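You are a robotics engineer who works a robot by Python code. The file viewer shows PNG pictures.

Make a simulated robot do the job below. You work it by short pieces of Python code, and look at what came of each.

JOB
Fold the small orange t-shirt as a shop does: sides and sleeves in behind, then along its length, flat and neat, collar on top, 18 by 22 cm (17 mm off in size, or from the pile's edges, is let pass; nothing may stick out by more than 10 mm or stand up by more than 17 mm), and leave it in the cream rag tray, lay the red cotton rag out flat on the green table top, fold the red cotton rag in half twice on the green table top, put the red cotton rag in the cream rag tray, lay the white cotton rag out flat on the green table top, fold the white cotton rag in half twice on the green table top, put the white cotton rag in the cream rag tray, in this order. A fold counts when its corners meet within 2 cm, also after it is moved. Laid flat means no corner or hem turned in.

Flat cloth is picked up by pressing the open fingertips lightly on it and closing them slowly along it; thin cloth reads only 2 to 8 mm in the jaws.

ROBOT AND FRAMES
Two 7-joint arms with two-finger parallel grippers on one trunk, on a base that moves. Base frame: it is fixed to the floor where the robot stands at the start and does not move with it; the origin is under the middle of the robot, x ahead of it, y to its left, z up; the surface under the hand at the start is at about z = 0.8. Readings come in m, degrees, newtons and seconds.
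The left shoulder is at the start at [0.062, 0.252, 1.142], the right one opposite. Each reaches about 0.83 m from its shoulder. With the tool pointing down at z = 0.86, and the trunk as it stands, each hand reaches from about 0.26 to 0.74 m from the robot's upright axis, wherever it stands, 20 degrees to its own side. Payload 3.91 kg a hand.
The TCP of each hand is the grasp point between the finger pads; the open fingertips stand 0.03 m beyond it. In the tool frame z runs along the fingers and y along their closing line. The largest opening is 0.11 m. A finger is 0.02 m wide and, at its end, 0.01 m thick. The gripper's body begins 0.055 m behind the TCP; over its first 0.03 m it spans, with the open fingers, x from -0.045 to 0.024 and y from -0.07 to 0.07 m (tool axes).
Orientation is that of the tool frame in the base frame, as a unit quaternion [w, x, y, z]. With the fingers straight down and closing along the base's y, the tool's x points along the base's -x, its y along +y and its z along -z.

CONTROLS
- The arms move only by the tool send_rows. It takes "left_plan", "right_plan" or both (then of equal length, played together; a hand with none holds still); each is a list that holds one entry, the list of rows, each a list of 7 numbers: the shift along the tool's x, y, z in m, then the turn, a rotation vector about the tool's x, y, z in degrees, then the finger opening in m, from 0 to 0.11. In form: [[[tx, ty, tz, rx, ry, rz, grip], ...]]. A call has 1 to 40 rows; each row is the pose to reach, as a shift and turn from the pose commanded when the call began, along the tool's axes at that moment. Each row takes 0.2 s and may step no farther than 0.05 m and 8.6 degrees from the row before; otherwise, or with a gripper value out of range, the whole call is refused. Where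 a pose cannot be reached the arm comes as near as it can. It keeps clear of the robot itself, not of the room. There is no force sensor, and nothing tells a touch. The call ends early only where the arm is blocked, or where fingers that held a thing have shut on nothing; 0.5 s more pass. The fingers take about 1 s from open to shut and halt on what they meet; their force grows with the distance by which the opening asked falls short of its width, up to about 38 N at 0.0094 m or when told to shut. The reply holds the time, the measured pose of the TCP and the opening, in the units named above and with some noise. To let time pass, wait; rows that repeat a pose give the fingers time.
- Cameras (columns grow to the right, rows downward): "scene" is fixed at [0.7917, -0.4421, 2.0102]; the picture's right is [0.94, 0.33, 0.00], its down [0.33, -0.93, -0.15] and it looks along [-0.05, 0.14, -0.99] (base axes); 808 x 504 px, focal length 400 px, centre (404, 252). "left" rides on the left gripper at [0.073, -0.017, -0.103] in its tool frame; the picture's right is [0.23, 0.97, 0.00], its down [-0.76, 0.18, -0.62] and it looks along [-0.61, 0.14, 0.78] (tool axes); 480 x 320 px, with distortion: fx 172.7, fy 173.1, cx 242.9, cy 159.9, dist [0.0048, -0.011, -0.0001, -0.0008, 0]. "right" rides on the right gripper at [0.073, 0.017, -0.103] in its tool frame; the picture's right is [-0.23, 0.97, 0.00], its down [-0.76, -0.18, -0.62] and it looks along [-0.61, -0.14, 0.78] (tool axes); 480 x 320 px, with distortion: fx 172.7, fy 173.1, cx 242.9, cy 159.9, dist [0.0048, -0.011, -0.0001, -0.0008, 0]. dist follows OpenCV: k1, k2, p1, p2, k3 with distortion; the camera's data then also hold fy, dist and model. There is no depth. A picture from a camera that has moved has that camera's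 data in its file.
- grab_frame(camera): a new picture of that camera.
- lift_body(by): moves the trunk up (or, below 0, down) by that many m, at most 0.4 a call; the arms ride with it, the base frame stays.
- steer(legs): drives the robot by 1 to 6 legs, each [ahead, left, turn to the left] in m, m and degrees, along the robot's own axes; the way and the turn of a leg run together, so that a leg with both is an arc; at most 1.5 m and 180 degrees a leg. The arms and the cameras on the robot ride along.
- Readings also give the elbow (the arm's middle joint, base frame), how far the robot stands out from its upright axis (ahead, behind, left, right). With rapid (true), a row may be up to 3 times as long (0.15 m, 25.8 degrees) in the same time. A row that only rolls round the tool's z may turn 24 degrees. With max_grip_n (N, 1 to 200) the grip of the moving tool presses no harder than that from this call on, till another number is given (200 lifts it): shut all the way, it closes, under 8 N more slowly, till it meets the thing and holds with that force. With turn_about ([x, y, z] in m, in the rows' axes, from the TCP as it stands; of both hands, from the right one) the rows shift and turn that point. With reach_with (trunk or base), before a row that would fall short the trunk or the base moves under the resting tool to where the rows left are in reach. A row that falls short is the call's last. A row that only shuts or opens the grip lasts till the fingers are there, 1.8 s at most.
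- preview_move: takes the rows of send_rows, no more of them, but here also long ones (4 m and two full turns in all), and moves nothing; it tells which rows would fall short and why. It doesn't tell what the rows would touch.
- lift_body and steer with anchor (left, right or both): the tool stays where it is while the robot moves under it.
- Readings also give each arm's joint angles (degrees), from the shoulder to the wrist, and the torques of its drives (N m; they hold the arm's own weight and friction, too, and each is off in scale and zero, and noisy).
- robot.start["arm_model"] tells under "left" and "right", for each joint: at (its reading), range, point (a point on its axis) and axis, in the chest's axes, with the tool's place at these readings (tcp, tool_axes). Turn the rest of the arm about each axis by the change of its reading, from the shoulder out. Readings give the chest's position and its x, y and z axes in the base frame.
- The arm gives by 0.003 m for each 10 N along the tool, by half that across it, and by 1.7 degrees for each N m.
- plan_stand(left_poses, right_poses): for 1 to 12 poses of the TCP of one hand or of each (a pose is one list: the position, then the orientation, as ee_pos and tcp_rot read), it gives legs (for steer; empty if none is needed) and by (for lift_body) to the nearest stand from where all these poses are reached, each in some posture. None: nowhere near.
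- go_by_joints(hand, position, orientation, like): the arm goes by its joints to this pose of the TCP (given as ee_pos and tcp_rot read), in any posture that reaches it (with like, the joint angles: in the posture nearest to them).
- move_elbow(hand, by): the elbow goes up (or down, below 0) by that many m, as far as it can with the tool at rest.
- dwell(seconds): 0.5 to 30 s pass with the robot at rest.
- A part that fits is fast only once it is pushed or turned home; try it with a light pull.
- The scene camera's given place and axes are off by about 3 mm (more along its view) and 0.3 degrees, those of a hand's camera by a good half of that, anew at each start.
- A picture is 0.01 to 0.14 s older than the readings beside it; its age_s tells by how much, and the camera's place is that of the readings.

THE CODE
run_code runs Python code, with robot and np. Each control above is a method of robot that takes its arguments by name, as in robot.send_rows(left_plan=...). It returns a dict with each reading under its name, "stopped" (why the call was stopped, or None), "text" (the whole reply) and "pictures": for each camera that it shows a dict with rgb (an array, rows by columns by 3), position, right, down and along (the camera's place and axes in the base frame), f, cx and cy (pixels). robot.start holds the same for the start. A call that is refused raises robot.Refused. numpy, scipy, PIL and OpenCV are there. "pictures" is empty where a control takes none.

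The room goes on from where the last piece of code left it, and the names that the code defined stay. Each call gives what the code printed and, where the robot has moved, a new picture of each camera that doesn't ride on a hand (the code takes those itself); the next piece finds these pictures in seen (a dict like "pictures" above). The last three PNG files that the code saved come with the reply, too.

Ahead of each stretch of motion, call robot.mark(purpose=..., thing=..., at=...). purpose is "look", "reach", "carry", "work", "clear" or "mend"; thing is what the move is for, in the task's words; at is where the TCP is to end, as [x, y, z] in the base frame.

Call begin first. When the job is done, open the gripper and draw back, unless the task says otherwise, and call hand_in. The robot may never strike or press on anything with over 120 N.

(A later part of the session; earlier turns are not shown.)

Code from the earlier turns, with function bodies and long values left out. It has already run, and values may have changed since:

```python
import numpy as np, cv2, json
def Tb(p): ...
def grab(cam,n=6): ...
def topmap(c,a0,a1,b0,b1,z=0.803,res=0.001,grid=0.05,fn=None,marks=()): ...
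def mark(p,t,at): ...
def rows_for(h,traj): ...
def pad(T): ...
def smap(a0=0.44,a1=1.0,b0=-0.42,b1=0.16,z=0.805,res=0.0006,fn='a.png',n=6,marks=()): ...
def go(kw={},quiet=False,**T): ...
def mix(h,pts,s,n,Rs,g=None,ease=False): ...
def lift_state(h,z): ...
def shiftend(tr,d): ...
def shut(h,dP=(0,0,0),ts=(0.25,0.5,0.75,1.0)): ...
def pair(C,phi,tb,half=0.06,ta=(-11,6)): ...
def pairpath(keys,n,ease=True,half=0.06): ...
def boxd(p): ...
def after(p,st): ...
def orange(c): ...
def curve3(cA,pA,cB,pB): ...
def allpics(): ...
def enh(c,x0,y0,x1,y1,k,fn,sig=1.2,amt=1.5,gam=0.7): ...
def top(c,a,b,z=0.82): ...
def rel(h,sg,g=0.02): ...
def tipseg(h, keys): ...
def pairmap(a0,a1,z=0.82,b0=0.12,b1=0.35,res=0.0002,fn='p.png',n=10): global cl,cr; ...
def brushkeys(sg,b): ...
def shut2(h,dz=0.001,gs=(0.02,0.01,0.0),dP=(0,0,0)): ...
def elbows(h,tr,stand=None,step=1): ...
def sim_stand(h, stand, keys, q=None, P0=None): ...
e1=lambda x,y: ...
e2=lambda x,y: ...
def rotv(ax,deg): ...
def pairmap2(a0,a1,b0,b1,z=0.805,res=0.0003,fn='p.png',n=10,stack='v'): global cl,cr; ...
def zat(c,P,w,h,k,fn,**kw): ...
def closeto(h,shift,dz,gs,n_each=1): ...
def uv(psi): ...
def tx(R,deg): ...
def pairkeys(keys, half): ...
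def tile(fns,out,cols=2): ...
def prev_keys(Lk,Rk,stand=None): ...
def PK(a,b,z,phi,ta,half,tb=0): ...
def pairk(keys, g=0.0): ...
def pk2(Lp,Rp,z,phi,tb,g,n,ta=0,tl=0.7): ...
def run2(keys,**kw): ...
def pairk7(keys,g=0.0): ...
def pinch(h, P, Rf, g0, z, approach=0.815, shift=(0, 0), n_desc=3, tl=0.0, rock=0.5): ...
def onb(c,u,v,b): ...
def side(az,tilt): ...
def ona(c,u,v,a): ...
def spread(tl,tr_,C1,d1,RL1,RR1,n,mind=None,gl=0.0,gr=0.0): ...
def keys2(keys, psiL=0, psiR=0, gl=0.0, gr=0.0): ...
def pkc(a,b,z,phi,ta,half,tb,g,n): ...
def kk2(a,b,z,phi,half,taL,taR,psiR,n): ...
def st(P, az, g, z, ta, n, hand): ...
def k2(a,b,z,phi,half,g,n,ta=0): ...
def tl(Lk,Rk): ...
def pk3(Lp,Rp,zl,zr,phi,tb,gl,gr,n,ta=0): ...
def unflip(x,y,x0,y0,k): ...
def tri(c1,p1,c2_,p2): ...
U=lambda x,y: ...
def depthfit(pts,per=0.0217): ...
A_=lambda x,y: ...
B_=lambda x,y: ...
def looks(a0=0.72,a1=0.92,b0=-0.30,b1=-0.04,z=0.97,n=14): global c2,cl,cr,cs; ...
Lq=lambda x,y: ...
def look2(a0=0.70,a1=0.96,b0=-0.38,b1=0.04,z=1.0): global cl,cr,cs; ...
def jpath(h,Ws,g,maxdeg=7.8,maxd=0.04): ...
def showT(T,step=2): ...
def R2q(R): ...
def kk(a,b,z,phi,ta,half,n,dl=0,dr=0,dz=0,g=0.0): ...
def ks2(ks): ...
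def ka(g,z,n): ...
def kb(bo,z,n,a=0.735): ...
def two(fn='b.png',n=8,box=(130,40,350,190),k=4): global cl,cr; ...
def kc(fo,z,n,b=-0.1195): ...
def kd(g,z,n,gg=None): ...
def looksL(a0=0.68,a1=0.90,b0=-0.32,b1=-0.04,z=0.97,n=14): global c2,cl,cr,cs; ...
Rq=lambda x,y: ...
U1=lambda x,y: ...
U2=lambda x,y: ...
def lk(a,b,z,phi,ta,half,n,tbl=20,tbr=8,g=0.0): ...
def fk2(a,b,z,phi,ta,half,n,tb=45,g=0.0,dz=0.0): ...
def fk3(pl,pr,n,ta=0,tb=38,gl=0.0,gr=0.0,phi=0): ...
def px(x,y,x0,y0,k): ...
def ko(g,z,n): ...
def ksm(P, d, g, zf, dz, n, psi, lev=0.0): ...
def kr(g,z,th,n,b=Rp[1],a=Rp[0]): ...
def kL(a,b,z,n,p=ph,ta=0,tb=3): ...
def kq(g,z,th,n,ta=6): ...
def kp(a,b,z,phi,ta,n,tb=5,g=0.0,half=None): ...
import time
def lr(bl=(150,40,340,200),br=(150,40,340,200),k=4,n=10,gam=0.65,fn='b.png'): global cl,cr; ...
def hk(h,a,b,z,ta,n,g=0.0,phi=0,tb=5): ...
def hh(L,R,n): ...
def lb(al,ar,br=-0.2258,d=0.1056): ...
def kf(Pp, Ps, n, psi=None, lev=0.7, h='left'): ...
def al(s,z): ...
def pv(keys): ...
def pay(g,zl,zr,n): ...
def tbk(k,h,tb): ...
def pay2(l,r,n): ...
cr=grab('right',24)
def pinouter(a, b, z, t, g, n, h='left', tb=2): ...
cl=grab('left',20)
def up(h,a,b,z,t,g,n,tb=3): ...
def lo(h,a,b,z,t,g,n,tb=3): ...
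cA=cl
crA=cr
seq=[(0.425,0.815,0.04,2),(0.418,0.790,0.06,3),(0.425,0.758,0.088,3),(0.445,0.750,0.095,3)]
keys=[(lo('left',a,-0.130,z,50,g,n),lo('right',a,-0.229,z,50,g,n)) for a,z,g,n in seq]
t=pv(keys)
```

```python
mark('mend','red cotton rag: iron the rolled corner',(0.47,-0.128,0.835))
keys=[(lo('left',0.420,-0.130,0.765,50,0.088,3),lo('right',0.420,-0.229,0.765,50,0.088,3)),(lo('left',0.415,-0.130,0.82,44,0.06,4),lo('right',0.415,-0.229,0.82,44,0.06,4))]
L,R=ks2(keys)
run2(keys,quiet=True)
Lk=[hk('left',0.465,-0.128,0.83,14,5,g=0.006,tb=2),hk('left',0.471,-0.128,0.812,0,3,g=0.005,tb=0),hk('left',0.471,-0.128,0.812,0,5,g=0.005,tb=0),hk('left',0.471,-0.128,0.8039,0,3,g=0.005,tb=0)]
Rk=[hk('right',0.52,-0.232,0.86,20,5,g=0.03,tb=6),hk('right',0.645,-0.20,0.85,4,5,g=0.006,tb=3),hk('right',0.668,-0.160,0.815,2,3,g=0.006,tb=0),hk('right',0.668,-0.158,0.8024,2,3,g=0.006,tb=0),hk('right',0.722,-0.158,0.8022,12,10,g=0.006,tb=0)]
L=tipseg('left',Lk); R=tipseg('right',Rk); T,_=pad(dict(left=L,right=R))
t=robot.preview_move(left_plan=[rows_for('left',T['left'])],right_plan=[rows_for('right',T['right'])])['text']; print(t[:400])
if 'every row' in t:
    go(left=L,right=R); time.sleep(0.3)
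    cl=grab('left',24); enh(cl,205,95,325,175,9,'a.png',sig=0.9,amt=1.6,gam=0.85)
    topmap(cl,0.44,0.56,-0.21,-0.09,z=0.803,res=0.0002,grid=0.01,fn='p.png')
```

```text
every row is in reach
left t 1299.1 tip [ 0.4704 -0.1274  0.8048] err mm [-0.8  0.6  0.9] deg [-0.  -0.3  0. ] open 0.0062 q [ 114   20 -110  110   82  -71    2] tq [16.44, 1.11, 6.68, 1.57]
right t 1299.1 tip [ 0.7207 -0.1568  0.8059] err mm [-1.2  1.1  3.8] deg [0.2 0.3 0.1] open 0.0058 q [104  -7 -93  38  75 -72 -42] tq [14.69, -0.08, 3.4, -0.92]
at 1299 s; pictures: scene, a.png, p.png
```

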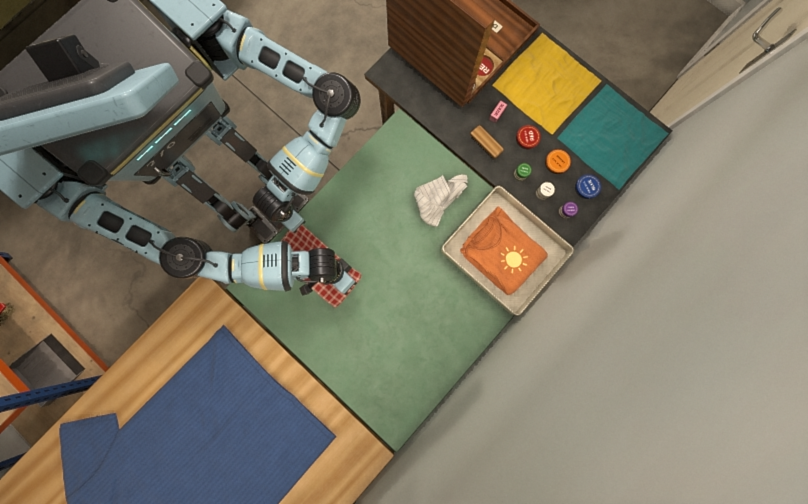

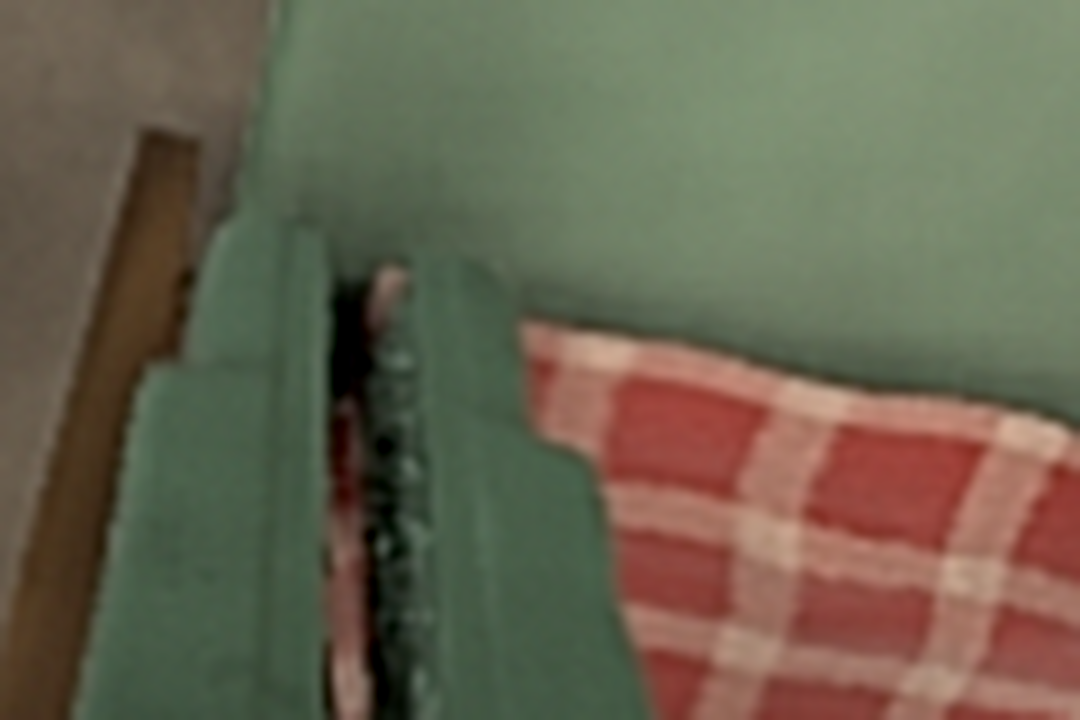

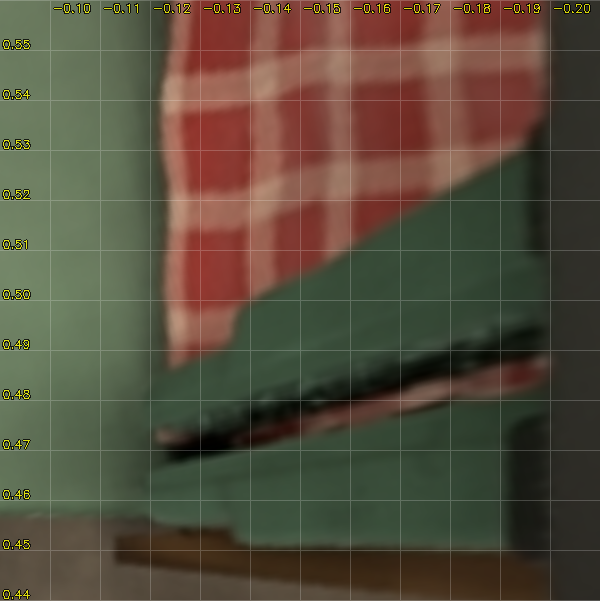

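```python
go(left=tipseg('left',[hk('left',0.471,-0.128,0.818,0,2,g=0.006,tb=0),hk('left',0.478,-0.132,0.832,8,3,g=0.06,tb=2)])); time.sleep(0.3)
cl=grab('left',24); enh(cl,195,85,295,165,11,'a.png',sig=0.9,amt=1.6,gam=0.85)
topmap(cl,0.44,0.54,-0.24,-0.10,z=0.803,res=0.0002,grid=0.01,fn='p.png')
cs=smap(0.42,0.78,-0.29,-0.06,z=0.803,res=0.0004,fn='c.png',n=10)
```

```text
left t 1301.0 tip [ 0.4774 -0.1316  0.832 ] err mm [-0.5  0.4  0.1] deg [-0.   0.3  0.1] open 0.0602 q [ 118   21 -110  116   76  -71    8] tq [16.94, 1.6, 7.22, 0.76]
at 1301 s; pictures: scene, a.png, p.png, c.png
```

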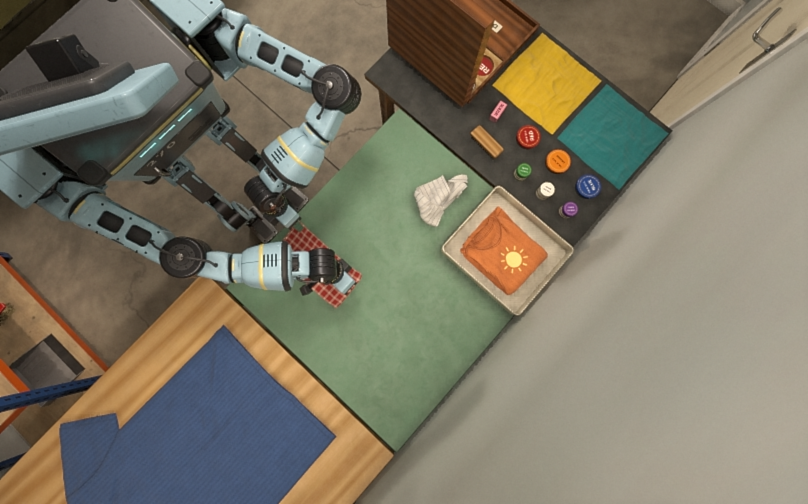

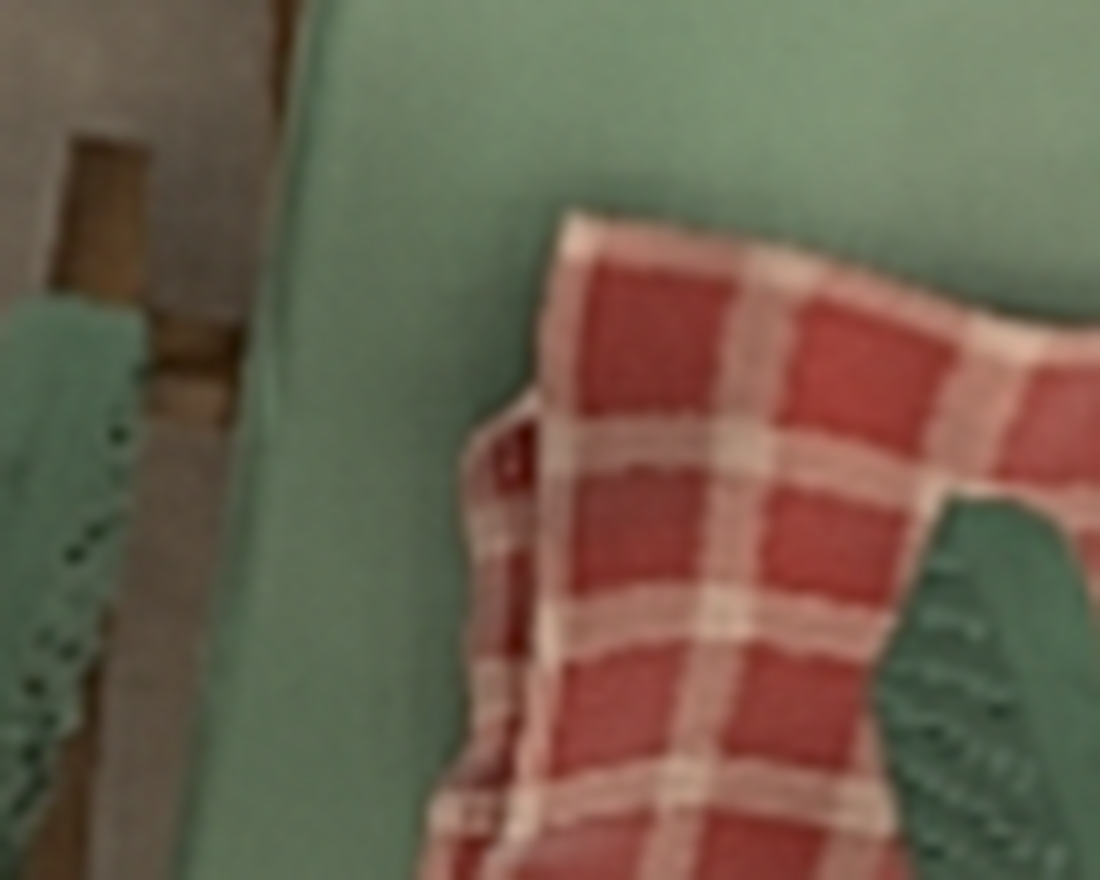

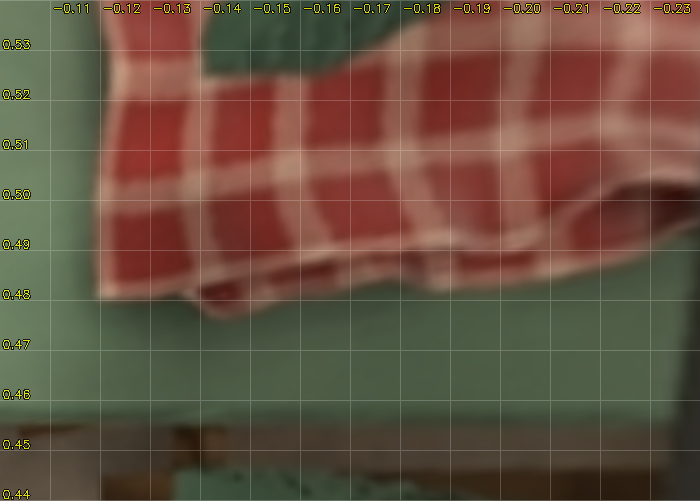

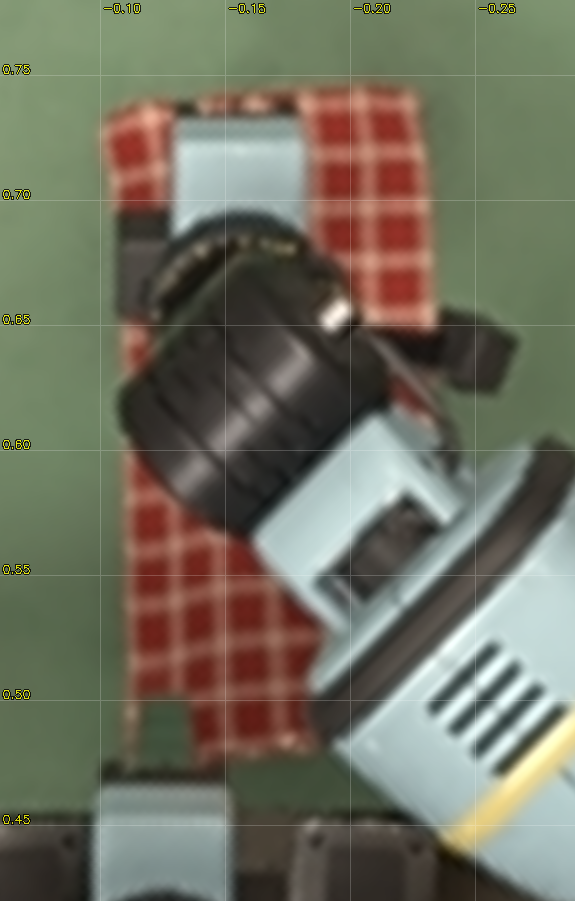

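```python
def loo(a,b,z,t,g,n,phi,h='left',tb=0):
    # outer (lowest) tip edge of the lower finger at (a,b,z)
    r=np.radians(t); s=g/2+0.01; f=np.array([np.cos(np.radians(phi)),np.sin(np.radians(phi))])
    return hk(h,a+s*np.cos(r)*f[0],b+s*np.cos(r)*f[1],z+s*np.sin(r),t,n,g=g,phi=phi,tb=tb)
nn=np.array([0.85,-0.53]); E=np.array([0.497,-0.138]); G=0.04
def sp(s,z,n,t=56): return loo(*(E-nn*s),z,t,G,n,-32)
Lk=[sp(0.05,0.825,7,48),sp(0.042,0.8015,4),sp(0.026,0.8015,3),sp(0.018,0.805,2),sp(0.0,0.8055,4),sp(0.0,0.8015,2),sp(0.018,0.8005,5),sp(0.036,0.8000,4),sp(0.046,0.815,2)]
L=tipseg('left',Lk)
t=robot.preview_move(left_plan=[rows_for('left',L[:40])])['text']; print(len(L),t[:400])
if 'every row' in t:
    go(left=tipseg('left',Lk[:6])); time.sleep(0.2)
    cl=grab('left',16); enh(cl,185,75,305,175,8,'a.png',sig=0.9,amt=1.6,gam=0.75)
```

```text
33 every row is in reach
left t 1305.6 tip [ 0.511  -0.1462  0.8283] err mm [-0.2  0.7  2. ] deg [-0.   0.  -0.2] open 0.0398 q [ 106   30 -122  130   -2  -67   11] tq [12.72, 0.38, 4.61, 2.77]
at 1306 s; pictures: scene, a.png
```

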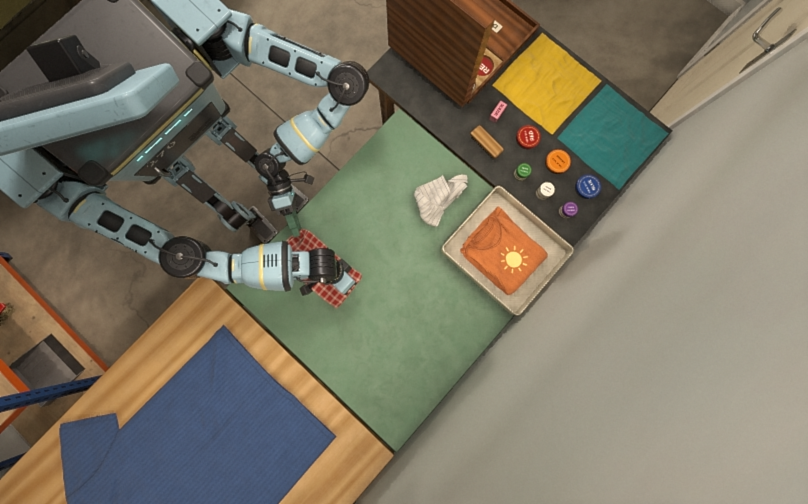

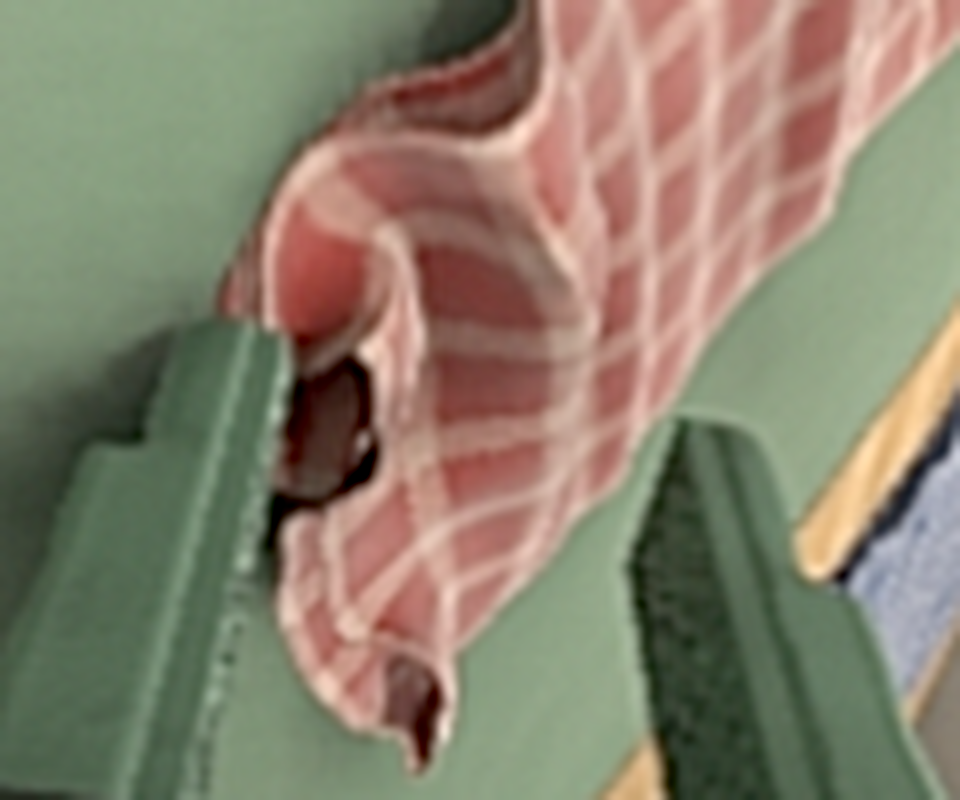

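```python
go(left=tipseg('left',[sp(0.018,0.8008,5),sp(0.036,0.8002,4),sp(0.046,0.812,2),sp(0.05,0.825,2,45)])); time.sleep(0.3)
cl=grab('left',20); enh(cl,195,65,325,175,8,'a.png',sig=0.9,amt=1.6,gam=0.85)
topmap(cl,0.45,0.58,-0.25,-0.09,z=0.804,res=0.00022,grid=0.01,fn='p.png'); print(Tb(cl['position']))
```

```text
left t 1308.7 tip [ 0.4726 -0.1215  0.8461] err mm [ 0.2  1.3 -0.1] deg [-0.   0.2 -0. ] open 0.0403 q [ 114   32 -122  138   15  -69    7] tq [14.56, 1.02, 6.09, 3.36]
[ 0.4216 -0.0044  0.9295]
at 1309 s; pictures: scene, a.png, p.png
```

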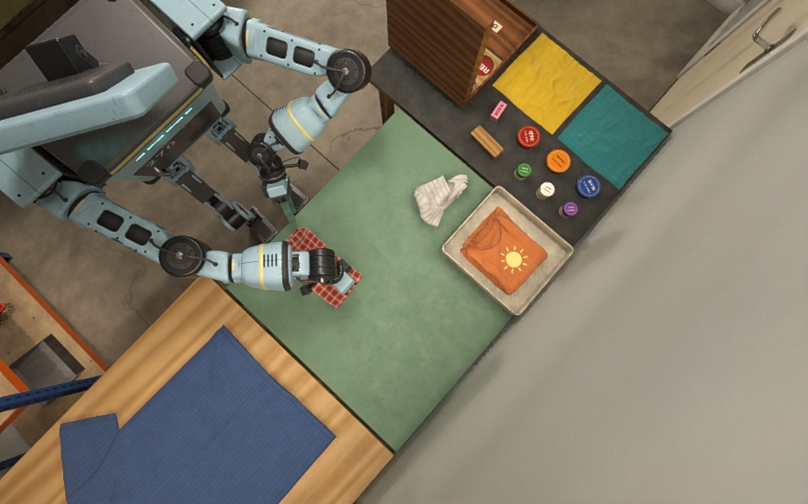

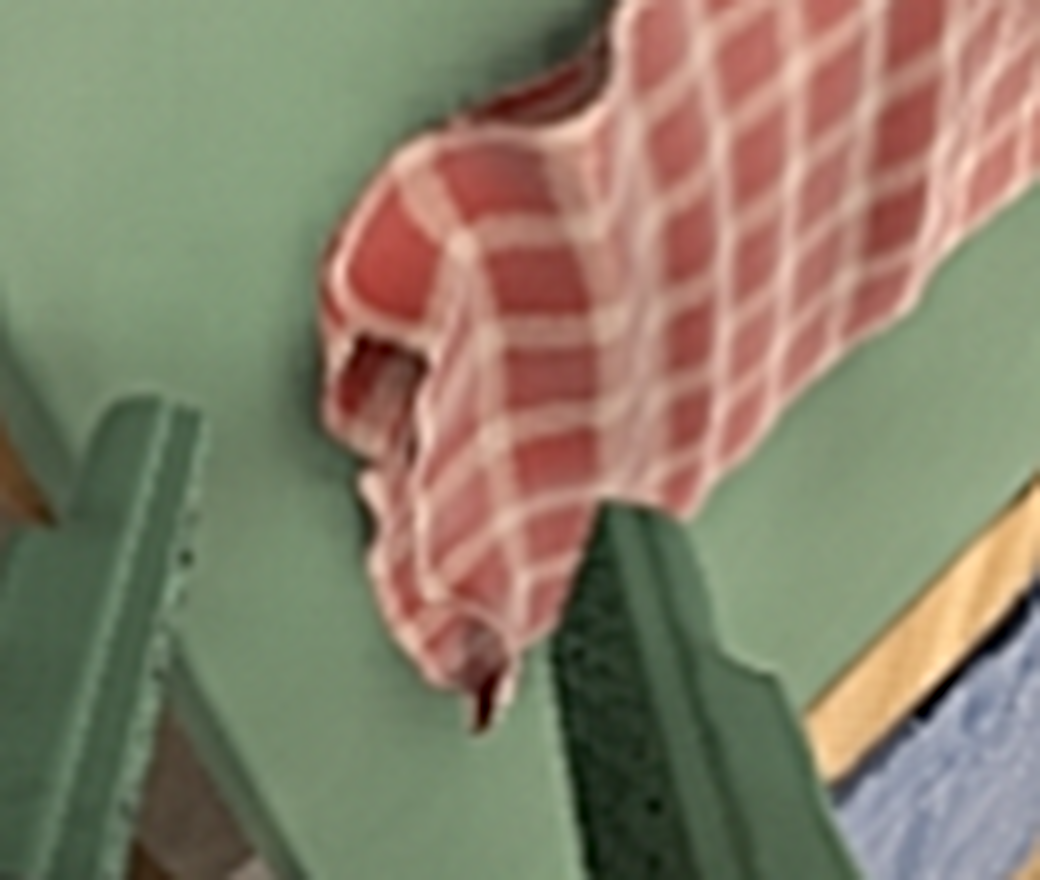

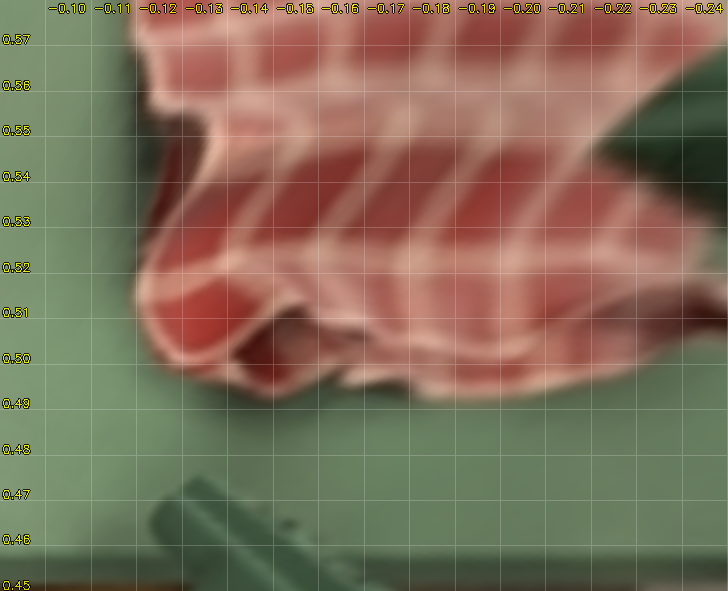

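```python
Lk=[hk('left',0.525,-0.128,0.84,12,6,g=0.036,tb=2),hk('left',0.540,-0.128,0.822,3,3,g=0.036,tb=0),hk('left',0.540,-0.128,0.8085,2,2,g=0.034,tb=0),hk('left',0.540,-0.128,0.8085,1.5,3,g=0.012,tb=0),hk('left',0.540,-0.128,0.8085,1,3,g=0.0,tb=0),hk('left',0.540,-0.128,0.8085,0.5,2,g=0.0,tb=0)]
L=tipseg('left',Lk)
t=robot.preview_move(left_plan=[rows_for('left',L[:40])])['text']; print(len(L),t[:400])
if 'every row' in t:
    go(left=L); time.sleep(0.2)
    cl=grab('left',16); enh(cl,160,85,290,175,8,'a.png',sig=0.9,amt=1.6,gam=0.8)
```

```text
19 every row is in reach
left t 1312.6 tip [ 0.5394 -0.1269  0.8081] err mm [-0.6  1.  -0.4] deg [ 0.2 -0.1  0. ] open 0.0089 q [ 113   18 -108   95   86  -72  -11] tq [19.41, 0.31, 7.67, 0.72]
at 1313 s; pictures: scene, a.png
```

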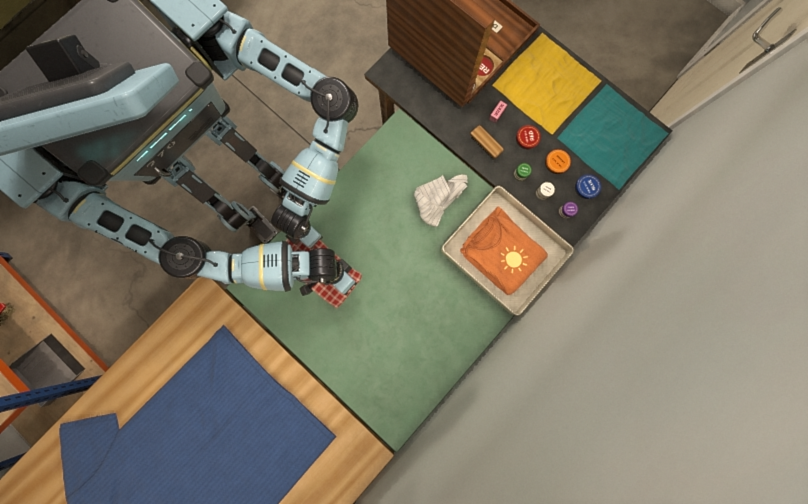

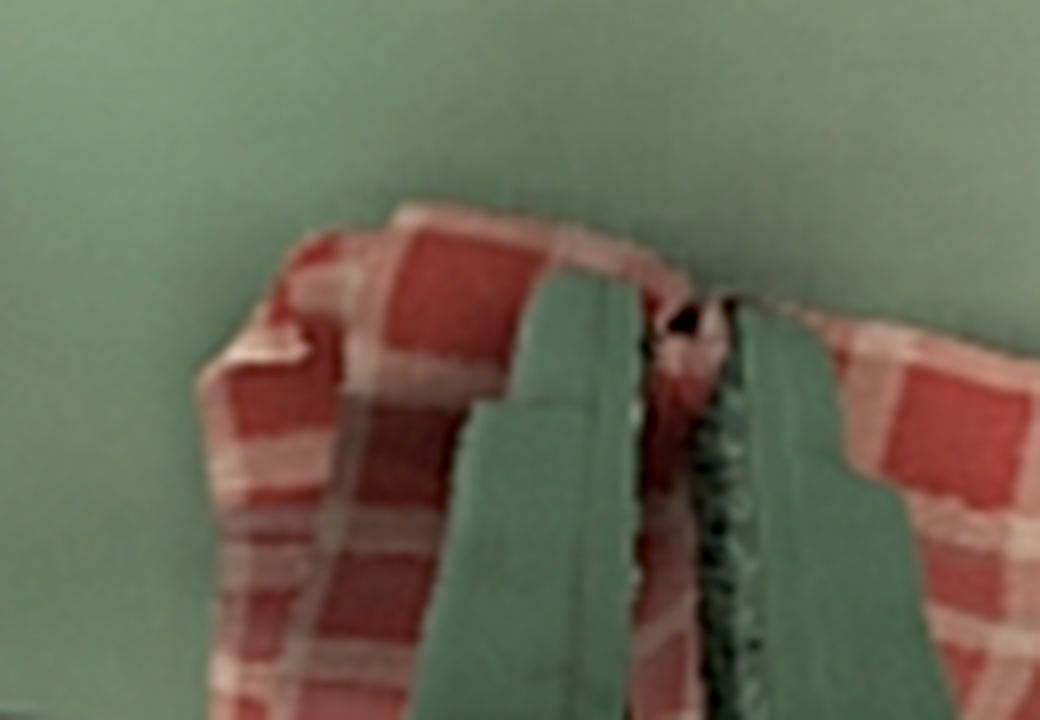

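```python
go(left=tipseg('left',[hk('left',0.540,-0.128,0.8085,0,3,g=0.0,tb=0),hk('left',0.558,-0.128,0.814,0,3,g=0.0,tb=0)]))
go(left=tipseg('left',[hk('left',0.558,-0.128,0.816,0,3,g=0.016,tb=0),hk('left',0.555,-0.128,0.835,0,2,g=0.02,tb=0),hk('left',0.515,-0.132,0.835,0,4,g=0.03,tb=0,phi=-20)])); time.sleep(0.3)
cl=grab('left',20); enh(cl,185,70,315,170,8,'a.png',sig=0.9,amt=1.6,gam=0.85)
topmap(cl,0.46,0.58,-0.20,-0.10,z=0.804,res=0.00016,grid=0.01,fn='p.png'); print(Tb(cl['position']))
```

```text
left t 1314.2 tip [ 0.5579 -0.1273  0.8141] err mm [-0.1  0.5  0.1] deg [0.3 0.  0.1] open 0.0089 q [ 114   17 -107   91   89  -73  -15] tq [20.47, 1.31, 7.85, 0.59]
left t 1316.7 tip [ 0.5151 -0.131   0.8346] err mm [ 0.1  0.8 -0.4] deg [ 0.3  0.1 -0.3] open 0.0307 q [ 117   18 -107  101   88  -74  -27] tq [19.15, 0.28, 8.2, -0.22]
[ 0.5252 -0.059   0.9685]
at 1317 s; pictures: scene, a.png, p.png
```

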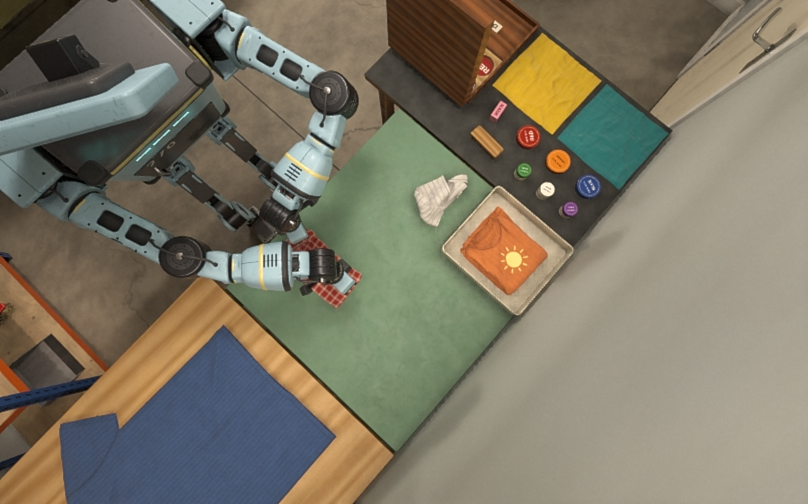

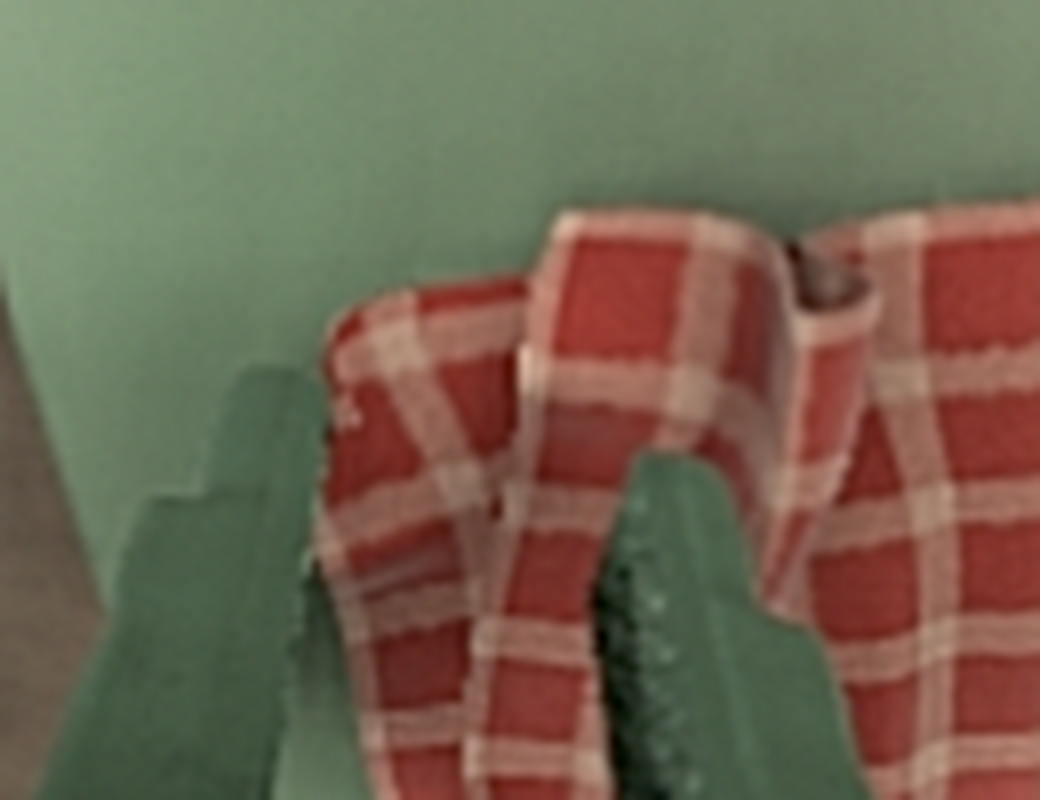

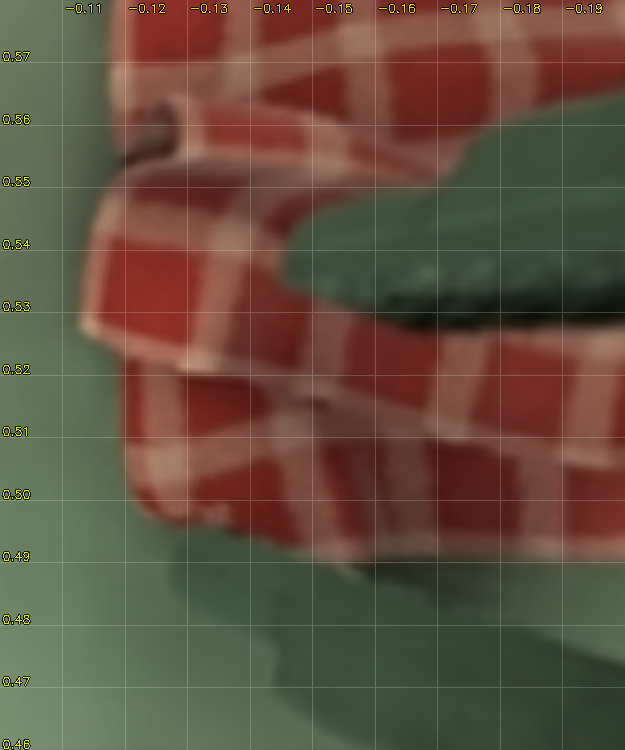

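```python
d=np.array([-0.906,0.423]); P0=np.array([0.531,-0.147])
keys=[kf(al(0,0.822),al(0.017,0.822),3),kf(al(0,0.802),al(0.017,0.802),3),kf(al(0,0.8018),al(0.032,0.8019),5),kf(al(0,0.8018),al(0.046,0.8018),5),kf(al(0,0.8018),al(0.062,0.8022),4)]
L=tipseg('left',keys)
t=robot.preview_move(left_plan=[rows_for('left',L[:40])])['text']; print(len(L),t[:400])
if 'every row' in t:
    go(left=L); time.sleep(0.3)
    cl=grab('left',20); enh(cl,195,80,305,170,9,'a.png',sig=0.9,amt=1.6,gam=0.85)
    topmap(cl,0.46,0.58,-0.20,-0.10,z=0.804,res=0.00016,grid=0.01,fn='p.png'); print(Tb(cl['position']))
```

```text
20 every row is in reach
left t 1321.2 tip [ 0.5044 -0.1342  0.8045] err mm [ 1.2 -0.3  2.5] deg [-0.1 -0.6 -0. ] open 0.0619 q [ 114   18 -109  102   84  -71  -30] tq [15.64, 1.4, 5.31, 1.43]
[ 0.5201 -0.0625  0.938 ]
at 1321 s; pictures: scene, a.png, p.png
```

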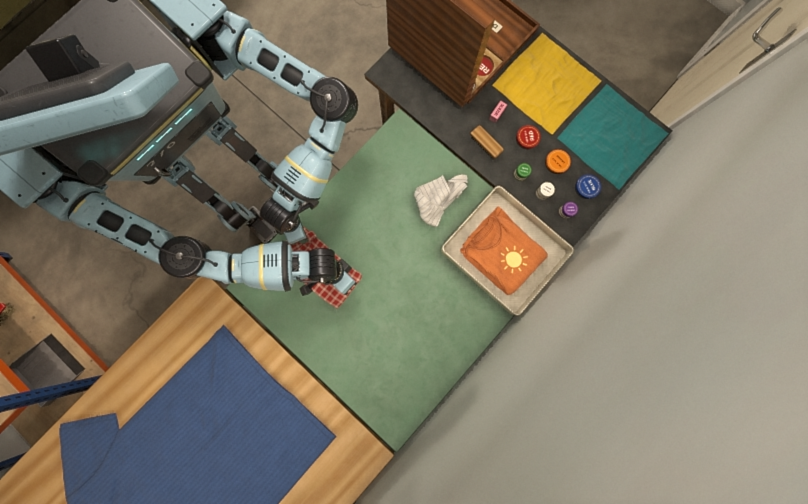

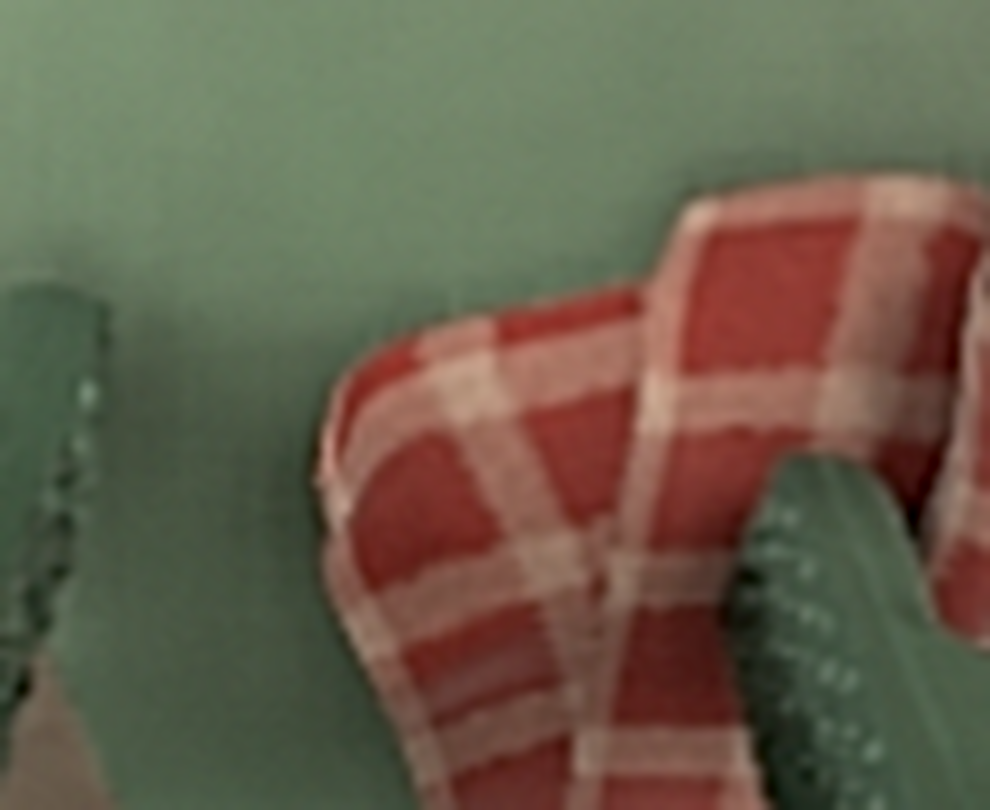

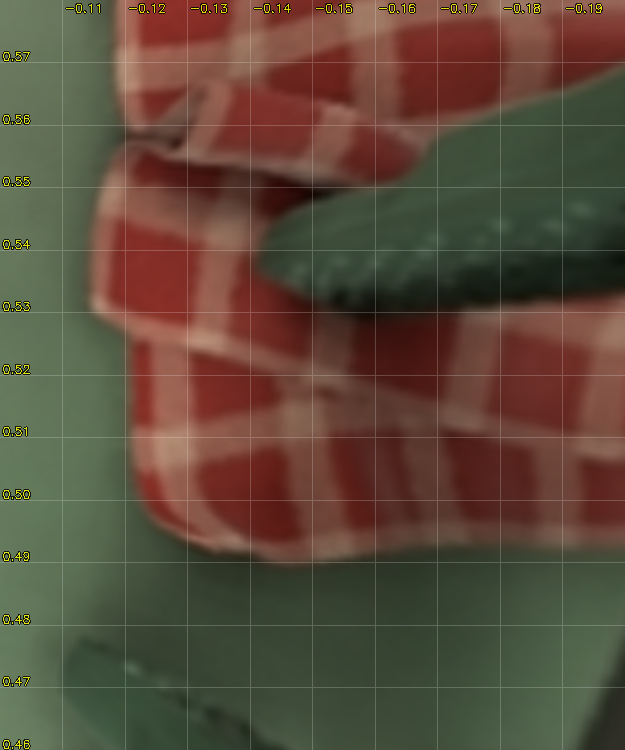

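```python
keys=[kf(al(0,0.818),al(0.06,0.818),2),hk('left',0.535,-0.127,0.828,3,5,g=0.0,tb=0),hk('left',0.541,-0.126,0.812,3,2,g=0.0,tb=0),hk('left',0.541,-0.126,0.8036,3,2,g=0.0,tb=0),hk('left',0.492,-0.126,0.8036,3,10,g=0.0,tb=0),hk('left',0.492,-0.126,0.8036,3,1,g=0.0,tb=0),hk('left',0.494,-0.128,0.815,3,2,g=0.0,tb=0),hk('left',0.496,-0.132,0.832,6,3,g=0.05,tb=2)]
L=tipseg('left',keys)
go(left=L); time.sleep(0.3)
cl=grab('left',20); enh(cl,185,80,315,170,8,'a.png',sig=0.9,amt=1.6,gam=0.85)
topmap(cl,0.46,0.58,-0.22,-0.10,z=0.804,res=0.00018,grid=0.01,fn='p.png'); print(Tb(cl['position']))
```

```text
left t 1326.9 tip [ 0.4958 -0.1316  0.8322] err mm [-0.1  0.4  0.2] deg [ 0.1  0.2 -0.1] open 0.0497 q [ 116   21 -108  111   79  -72    2] tq [17.74, 1.26, 7.58, 0.93]
[ 0.4669 -0.055   0.9606]
at 1327 s; pictures: scene, a.png, p.png
```

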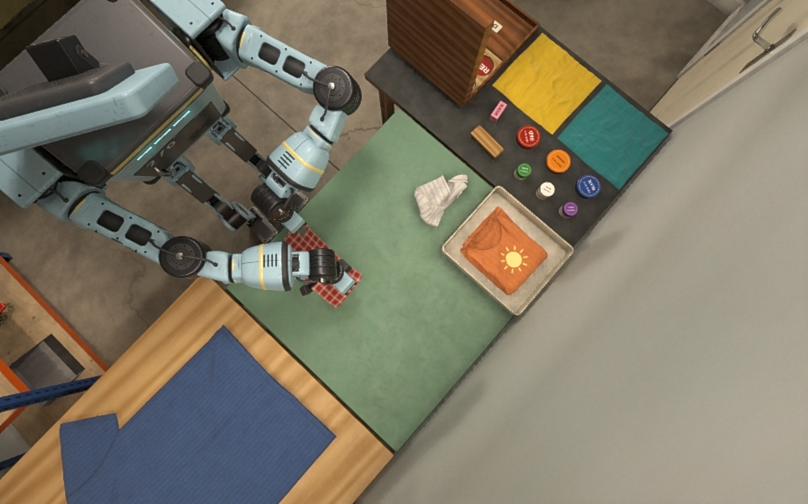

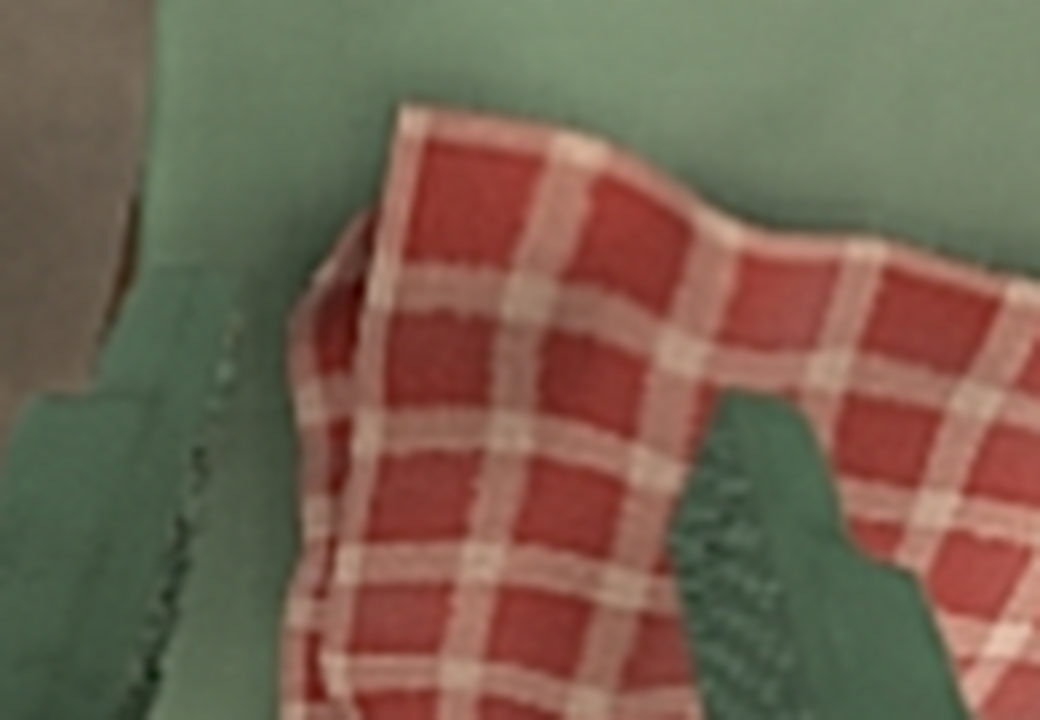

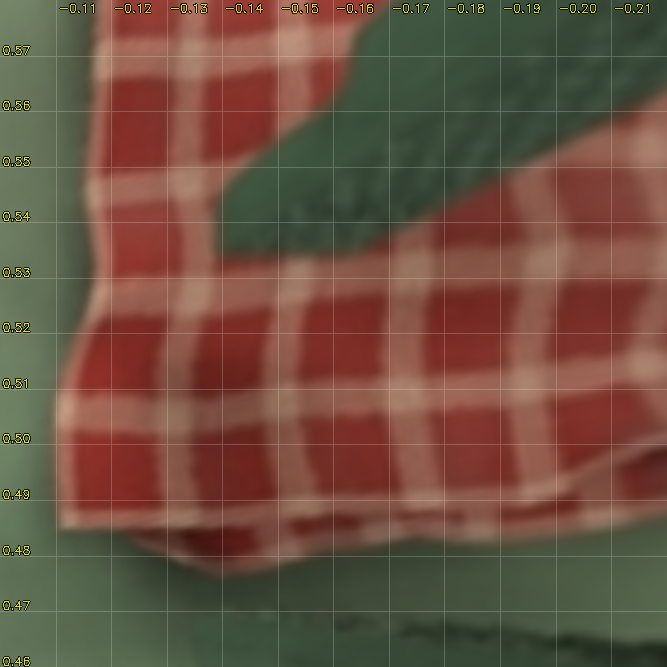

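```python
mark('work','red cotton rag: slide its end over the edge',(0.455,-0.18,0.83))
Rk=[hk('right',0.718,-0.16,0.83,12,2,g=0.006,tb=0),hk('right',0.60,-0.232,0.86,20,5,g=0.04,tb=5),up('right',0.528,-0.234,0.822,30,0.0,4)]
Lk=[hk('left',0.50,-0.130,0.835,20,6,g=0.02,tb=2),up('left',0.515,-0.128,0.818,30,0.0,3)]
go(left=tipseg('left',Lk),right=tipseg('right',Rk),quiet=True)
def cl_(h,a,b,z,n,t=30): return hk(h,a+0.011*np.cos(np.radians(t)),b,z+0.011*np.sin(np.radians(t)),t,n,g=0.0,tb=2)
keys=[(cl_('left',0.505,-0.128,0.8015,3),cl_('right',0.520,-0.234,0.802,3)),(cl_('left',0.464,-0.132,0.8015,8),cl_('right',0.465,-0.234,0.802,8)),(cl_('left',0.464,-0.132,0.815,2),cl_('right',0.465,-0.234,0.815,2)),
      (lo('left',0.425,-0.130,0.805,44,0.04,4),lo('right',0.425,-0.232,0.805,44,0.04,4)),(lo('left',0.425,-0.130,0.77,50,0.07,3),lo('right',0.425,-0.232,0.77,50,0.07,3))]
t=pv(keys); print(t[:200])
if 'every row' in t:
    run2(keys); time.sleep(0.3)
    lr((195,85,305,185),(180,85,290,185),k=7,n=16,gam=0.75); cA,crA=cl,cr
    cs=smap(0.40,0.74,-0.29,-0.06,z=0.803,res=0.0004,fn='c.png',n=10)
```

```text
every row is in reach
left t 1334.1 tip [ 0.4479 -0.1287  0.7968] err mm [0.4 1.3 0.1] deg [ 0.3  0.1 -0.1] open 0.0698 q [ 107    8 -130  130   18 -101   46] tq [13.93, 0.72, 5.42, 3.98]
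right t 1334.1 tip [ 0.4477 -0.2315  0.7968] err mm [0.2 0.5 0. ] deg [ 0.1  0.  -0.2] open 0.0698 q [  97   16 -123  132    8 -104   34] tq [10.44, -0.62, 5.66, 2.36]
cams [ 0.3385 -0.0496  0.8688] [ 0.3386 -0.3105  0.8665]
at 1334 s; pictures: scene, b.png, c.png
```

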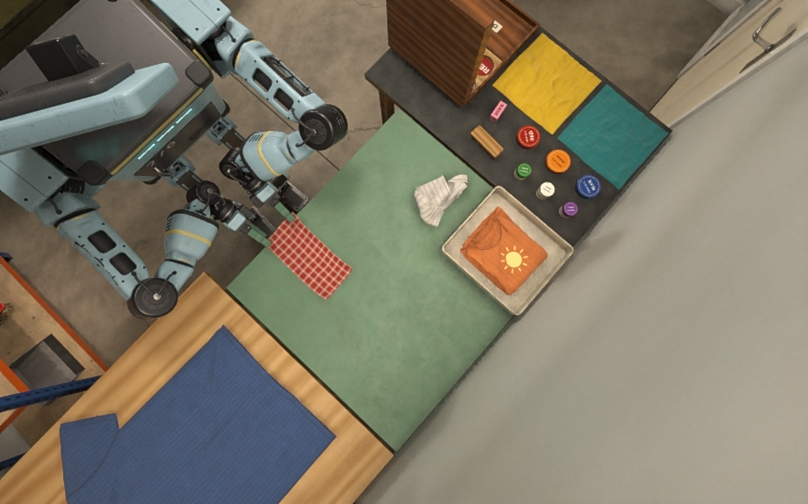

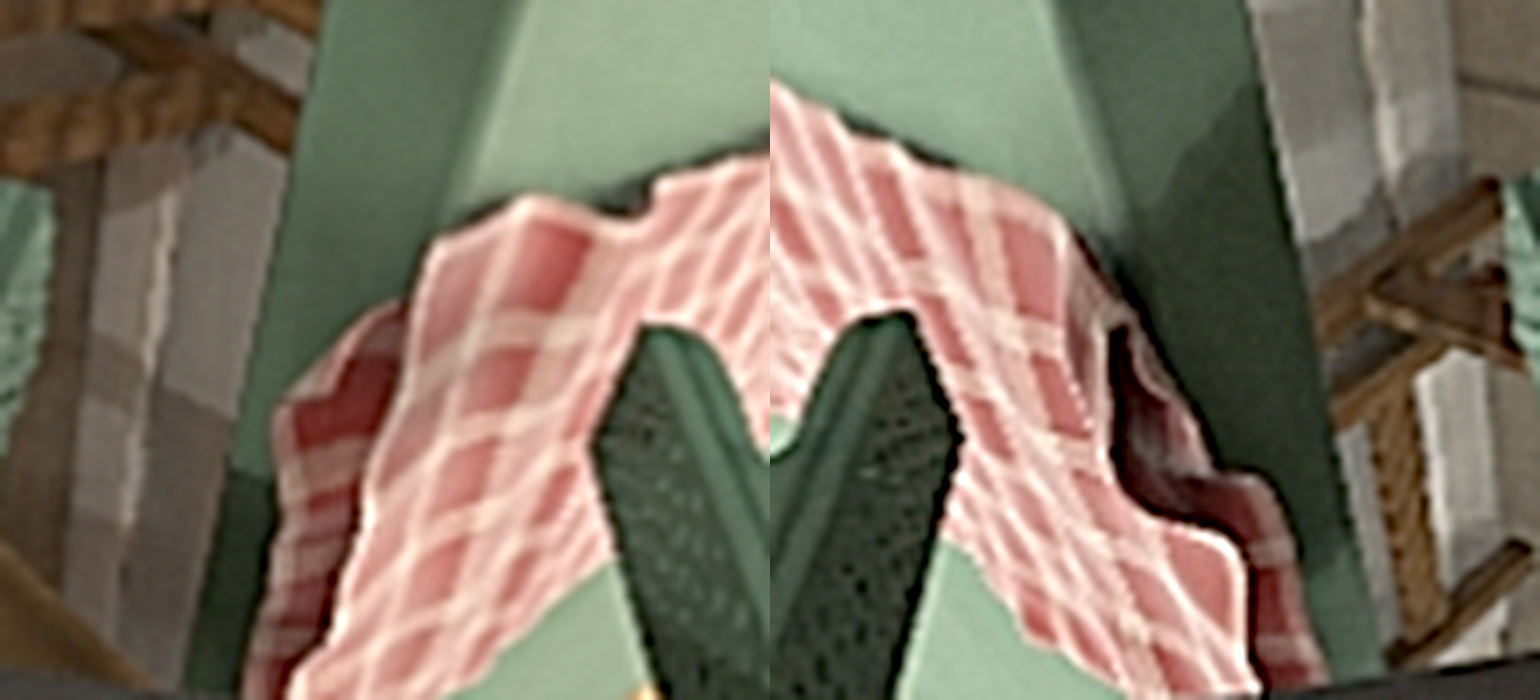

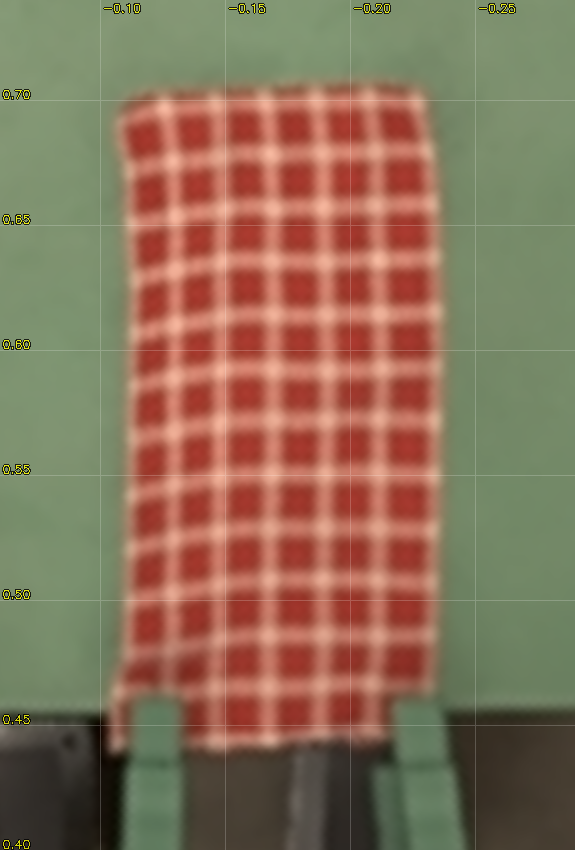

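```python
seq=[(0.4545,0.772,0.07,4),(0.4545,0.788,0.052,3),(0.4545,0.803,0.034,3),(0.4545,0.809,0.028,2)]
keys=[(lo('left',a,-0.129,z,50,g,n),lo('right',a,-0.230,z,50,g,n)) for a,z,g,n in seq]
run2(keys); time.sleep(0.3)
lr((200,90,290,170),(195,90,285,170),k=9,n=20,gam=0.6)
```

```text
left t 1337.6 tip [ 0.4633 -0.129   0.8202] err mm [-0.2  0.1  0.5] deg [-0.   0.  -0.2] open 0.0286 q [ 111   10 -127  132   21  -99   44] tq [14.3, 1.07, 5.08, 2.72]
right t 1337.6 tip [ 0.4634 -0.23    0.8199] err mm [-0.1  0.   0.2] deg [-0.1 -0.  -0.1] open 0.0278 q [ 101   17 -120  133   12 -103   32] tq [10.19, -0.06, 5.62, 2.15]
cams [ 0.3538 -0.0496  0.8915] [ 0.3544 -0.3092  0.8894]
at 1338 s; pictures: scene, b.png
```

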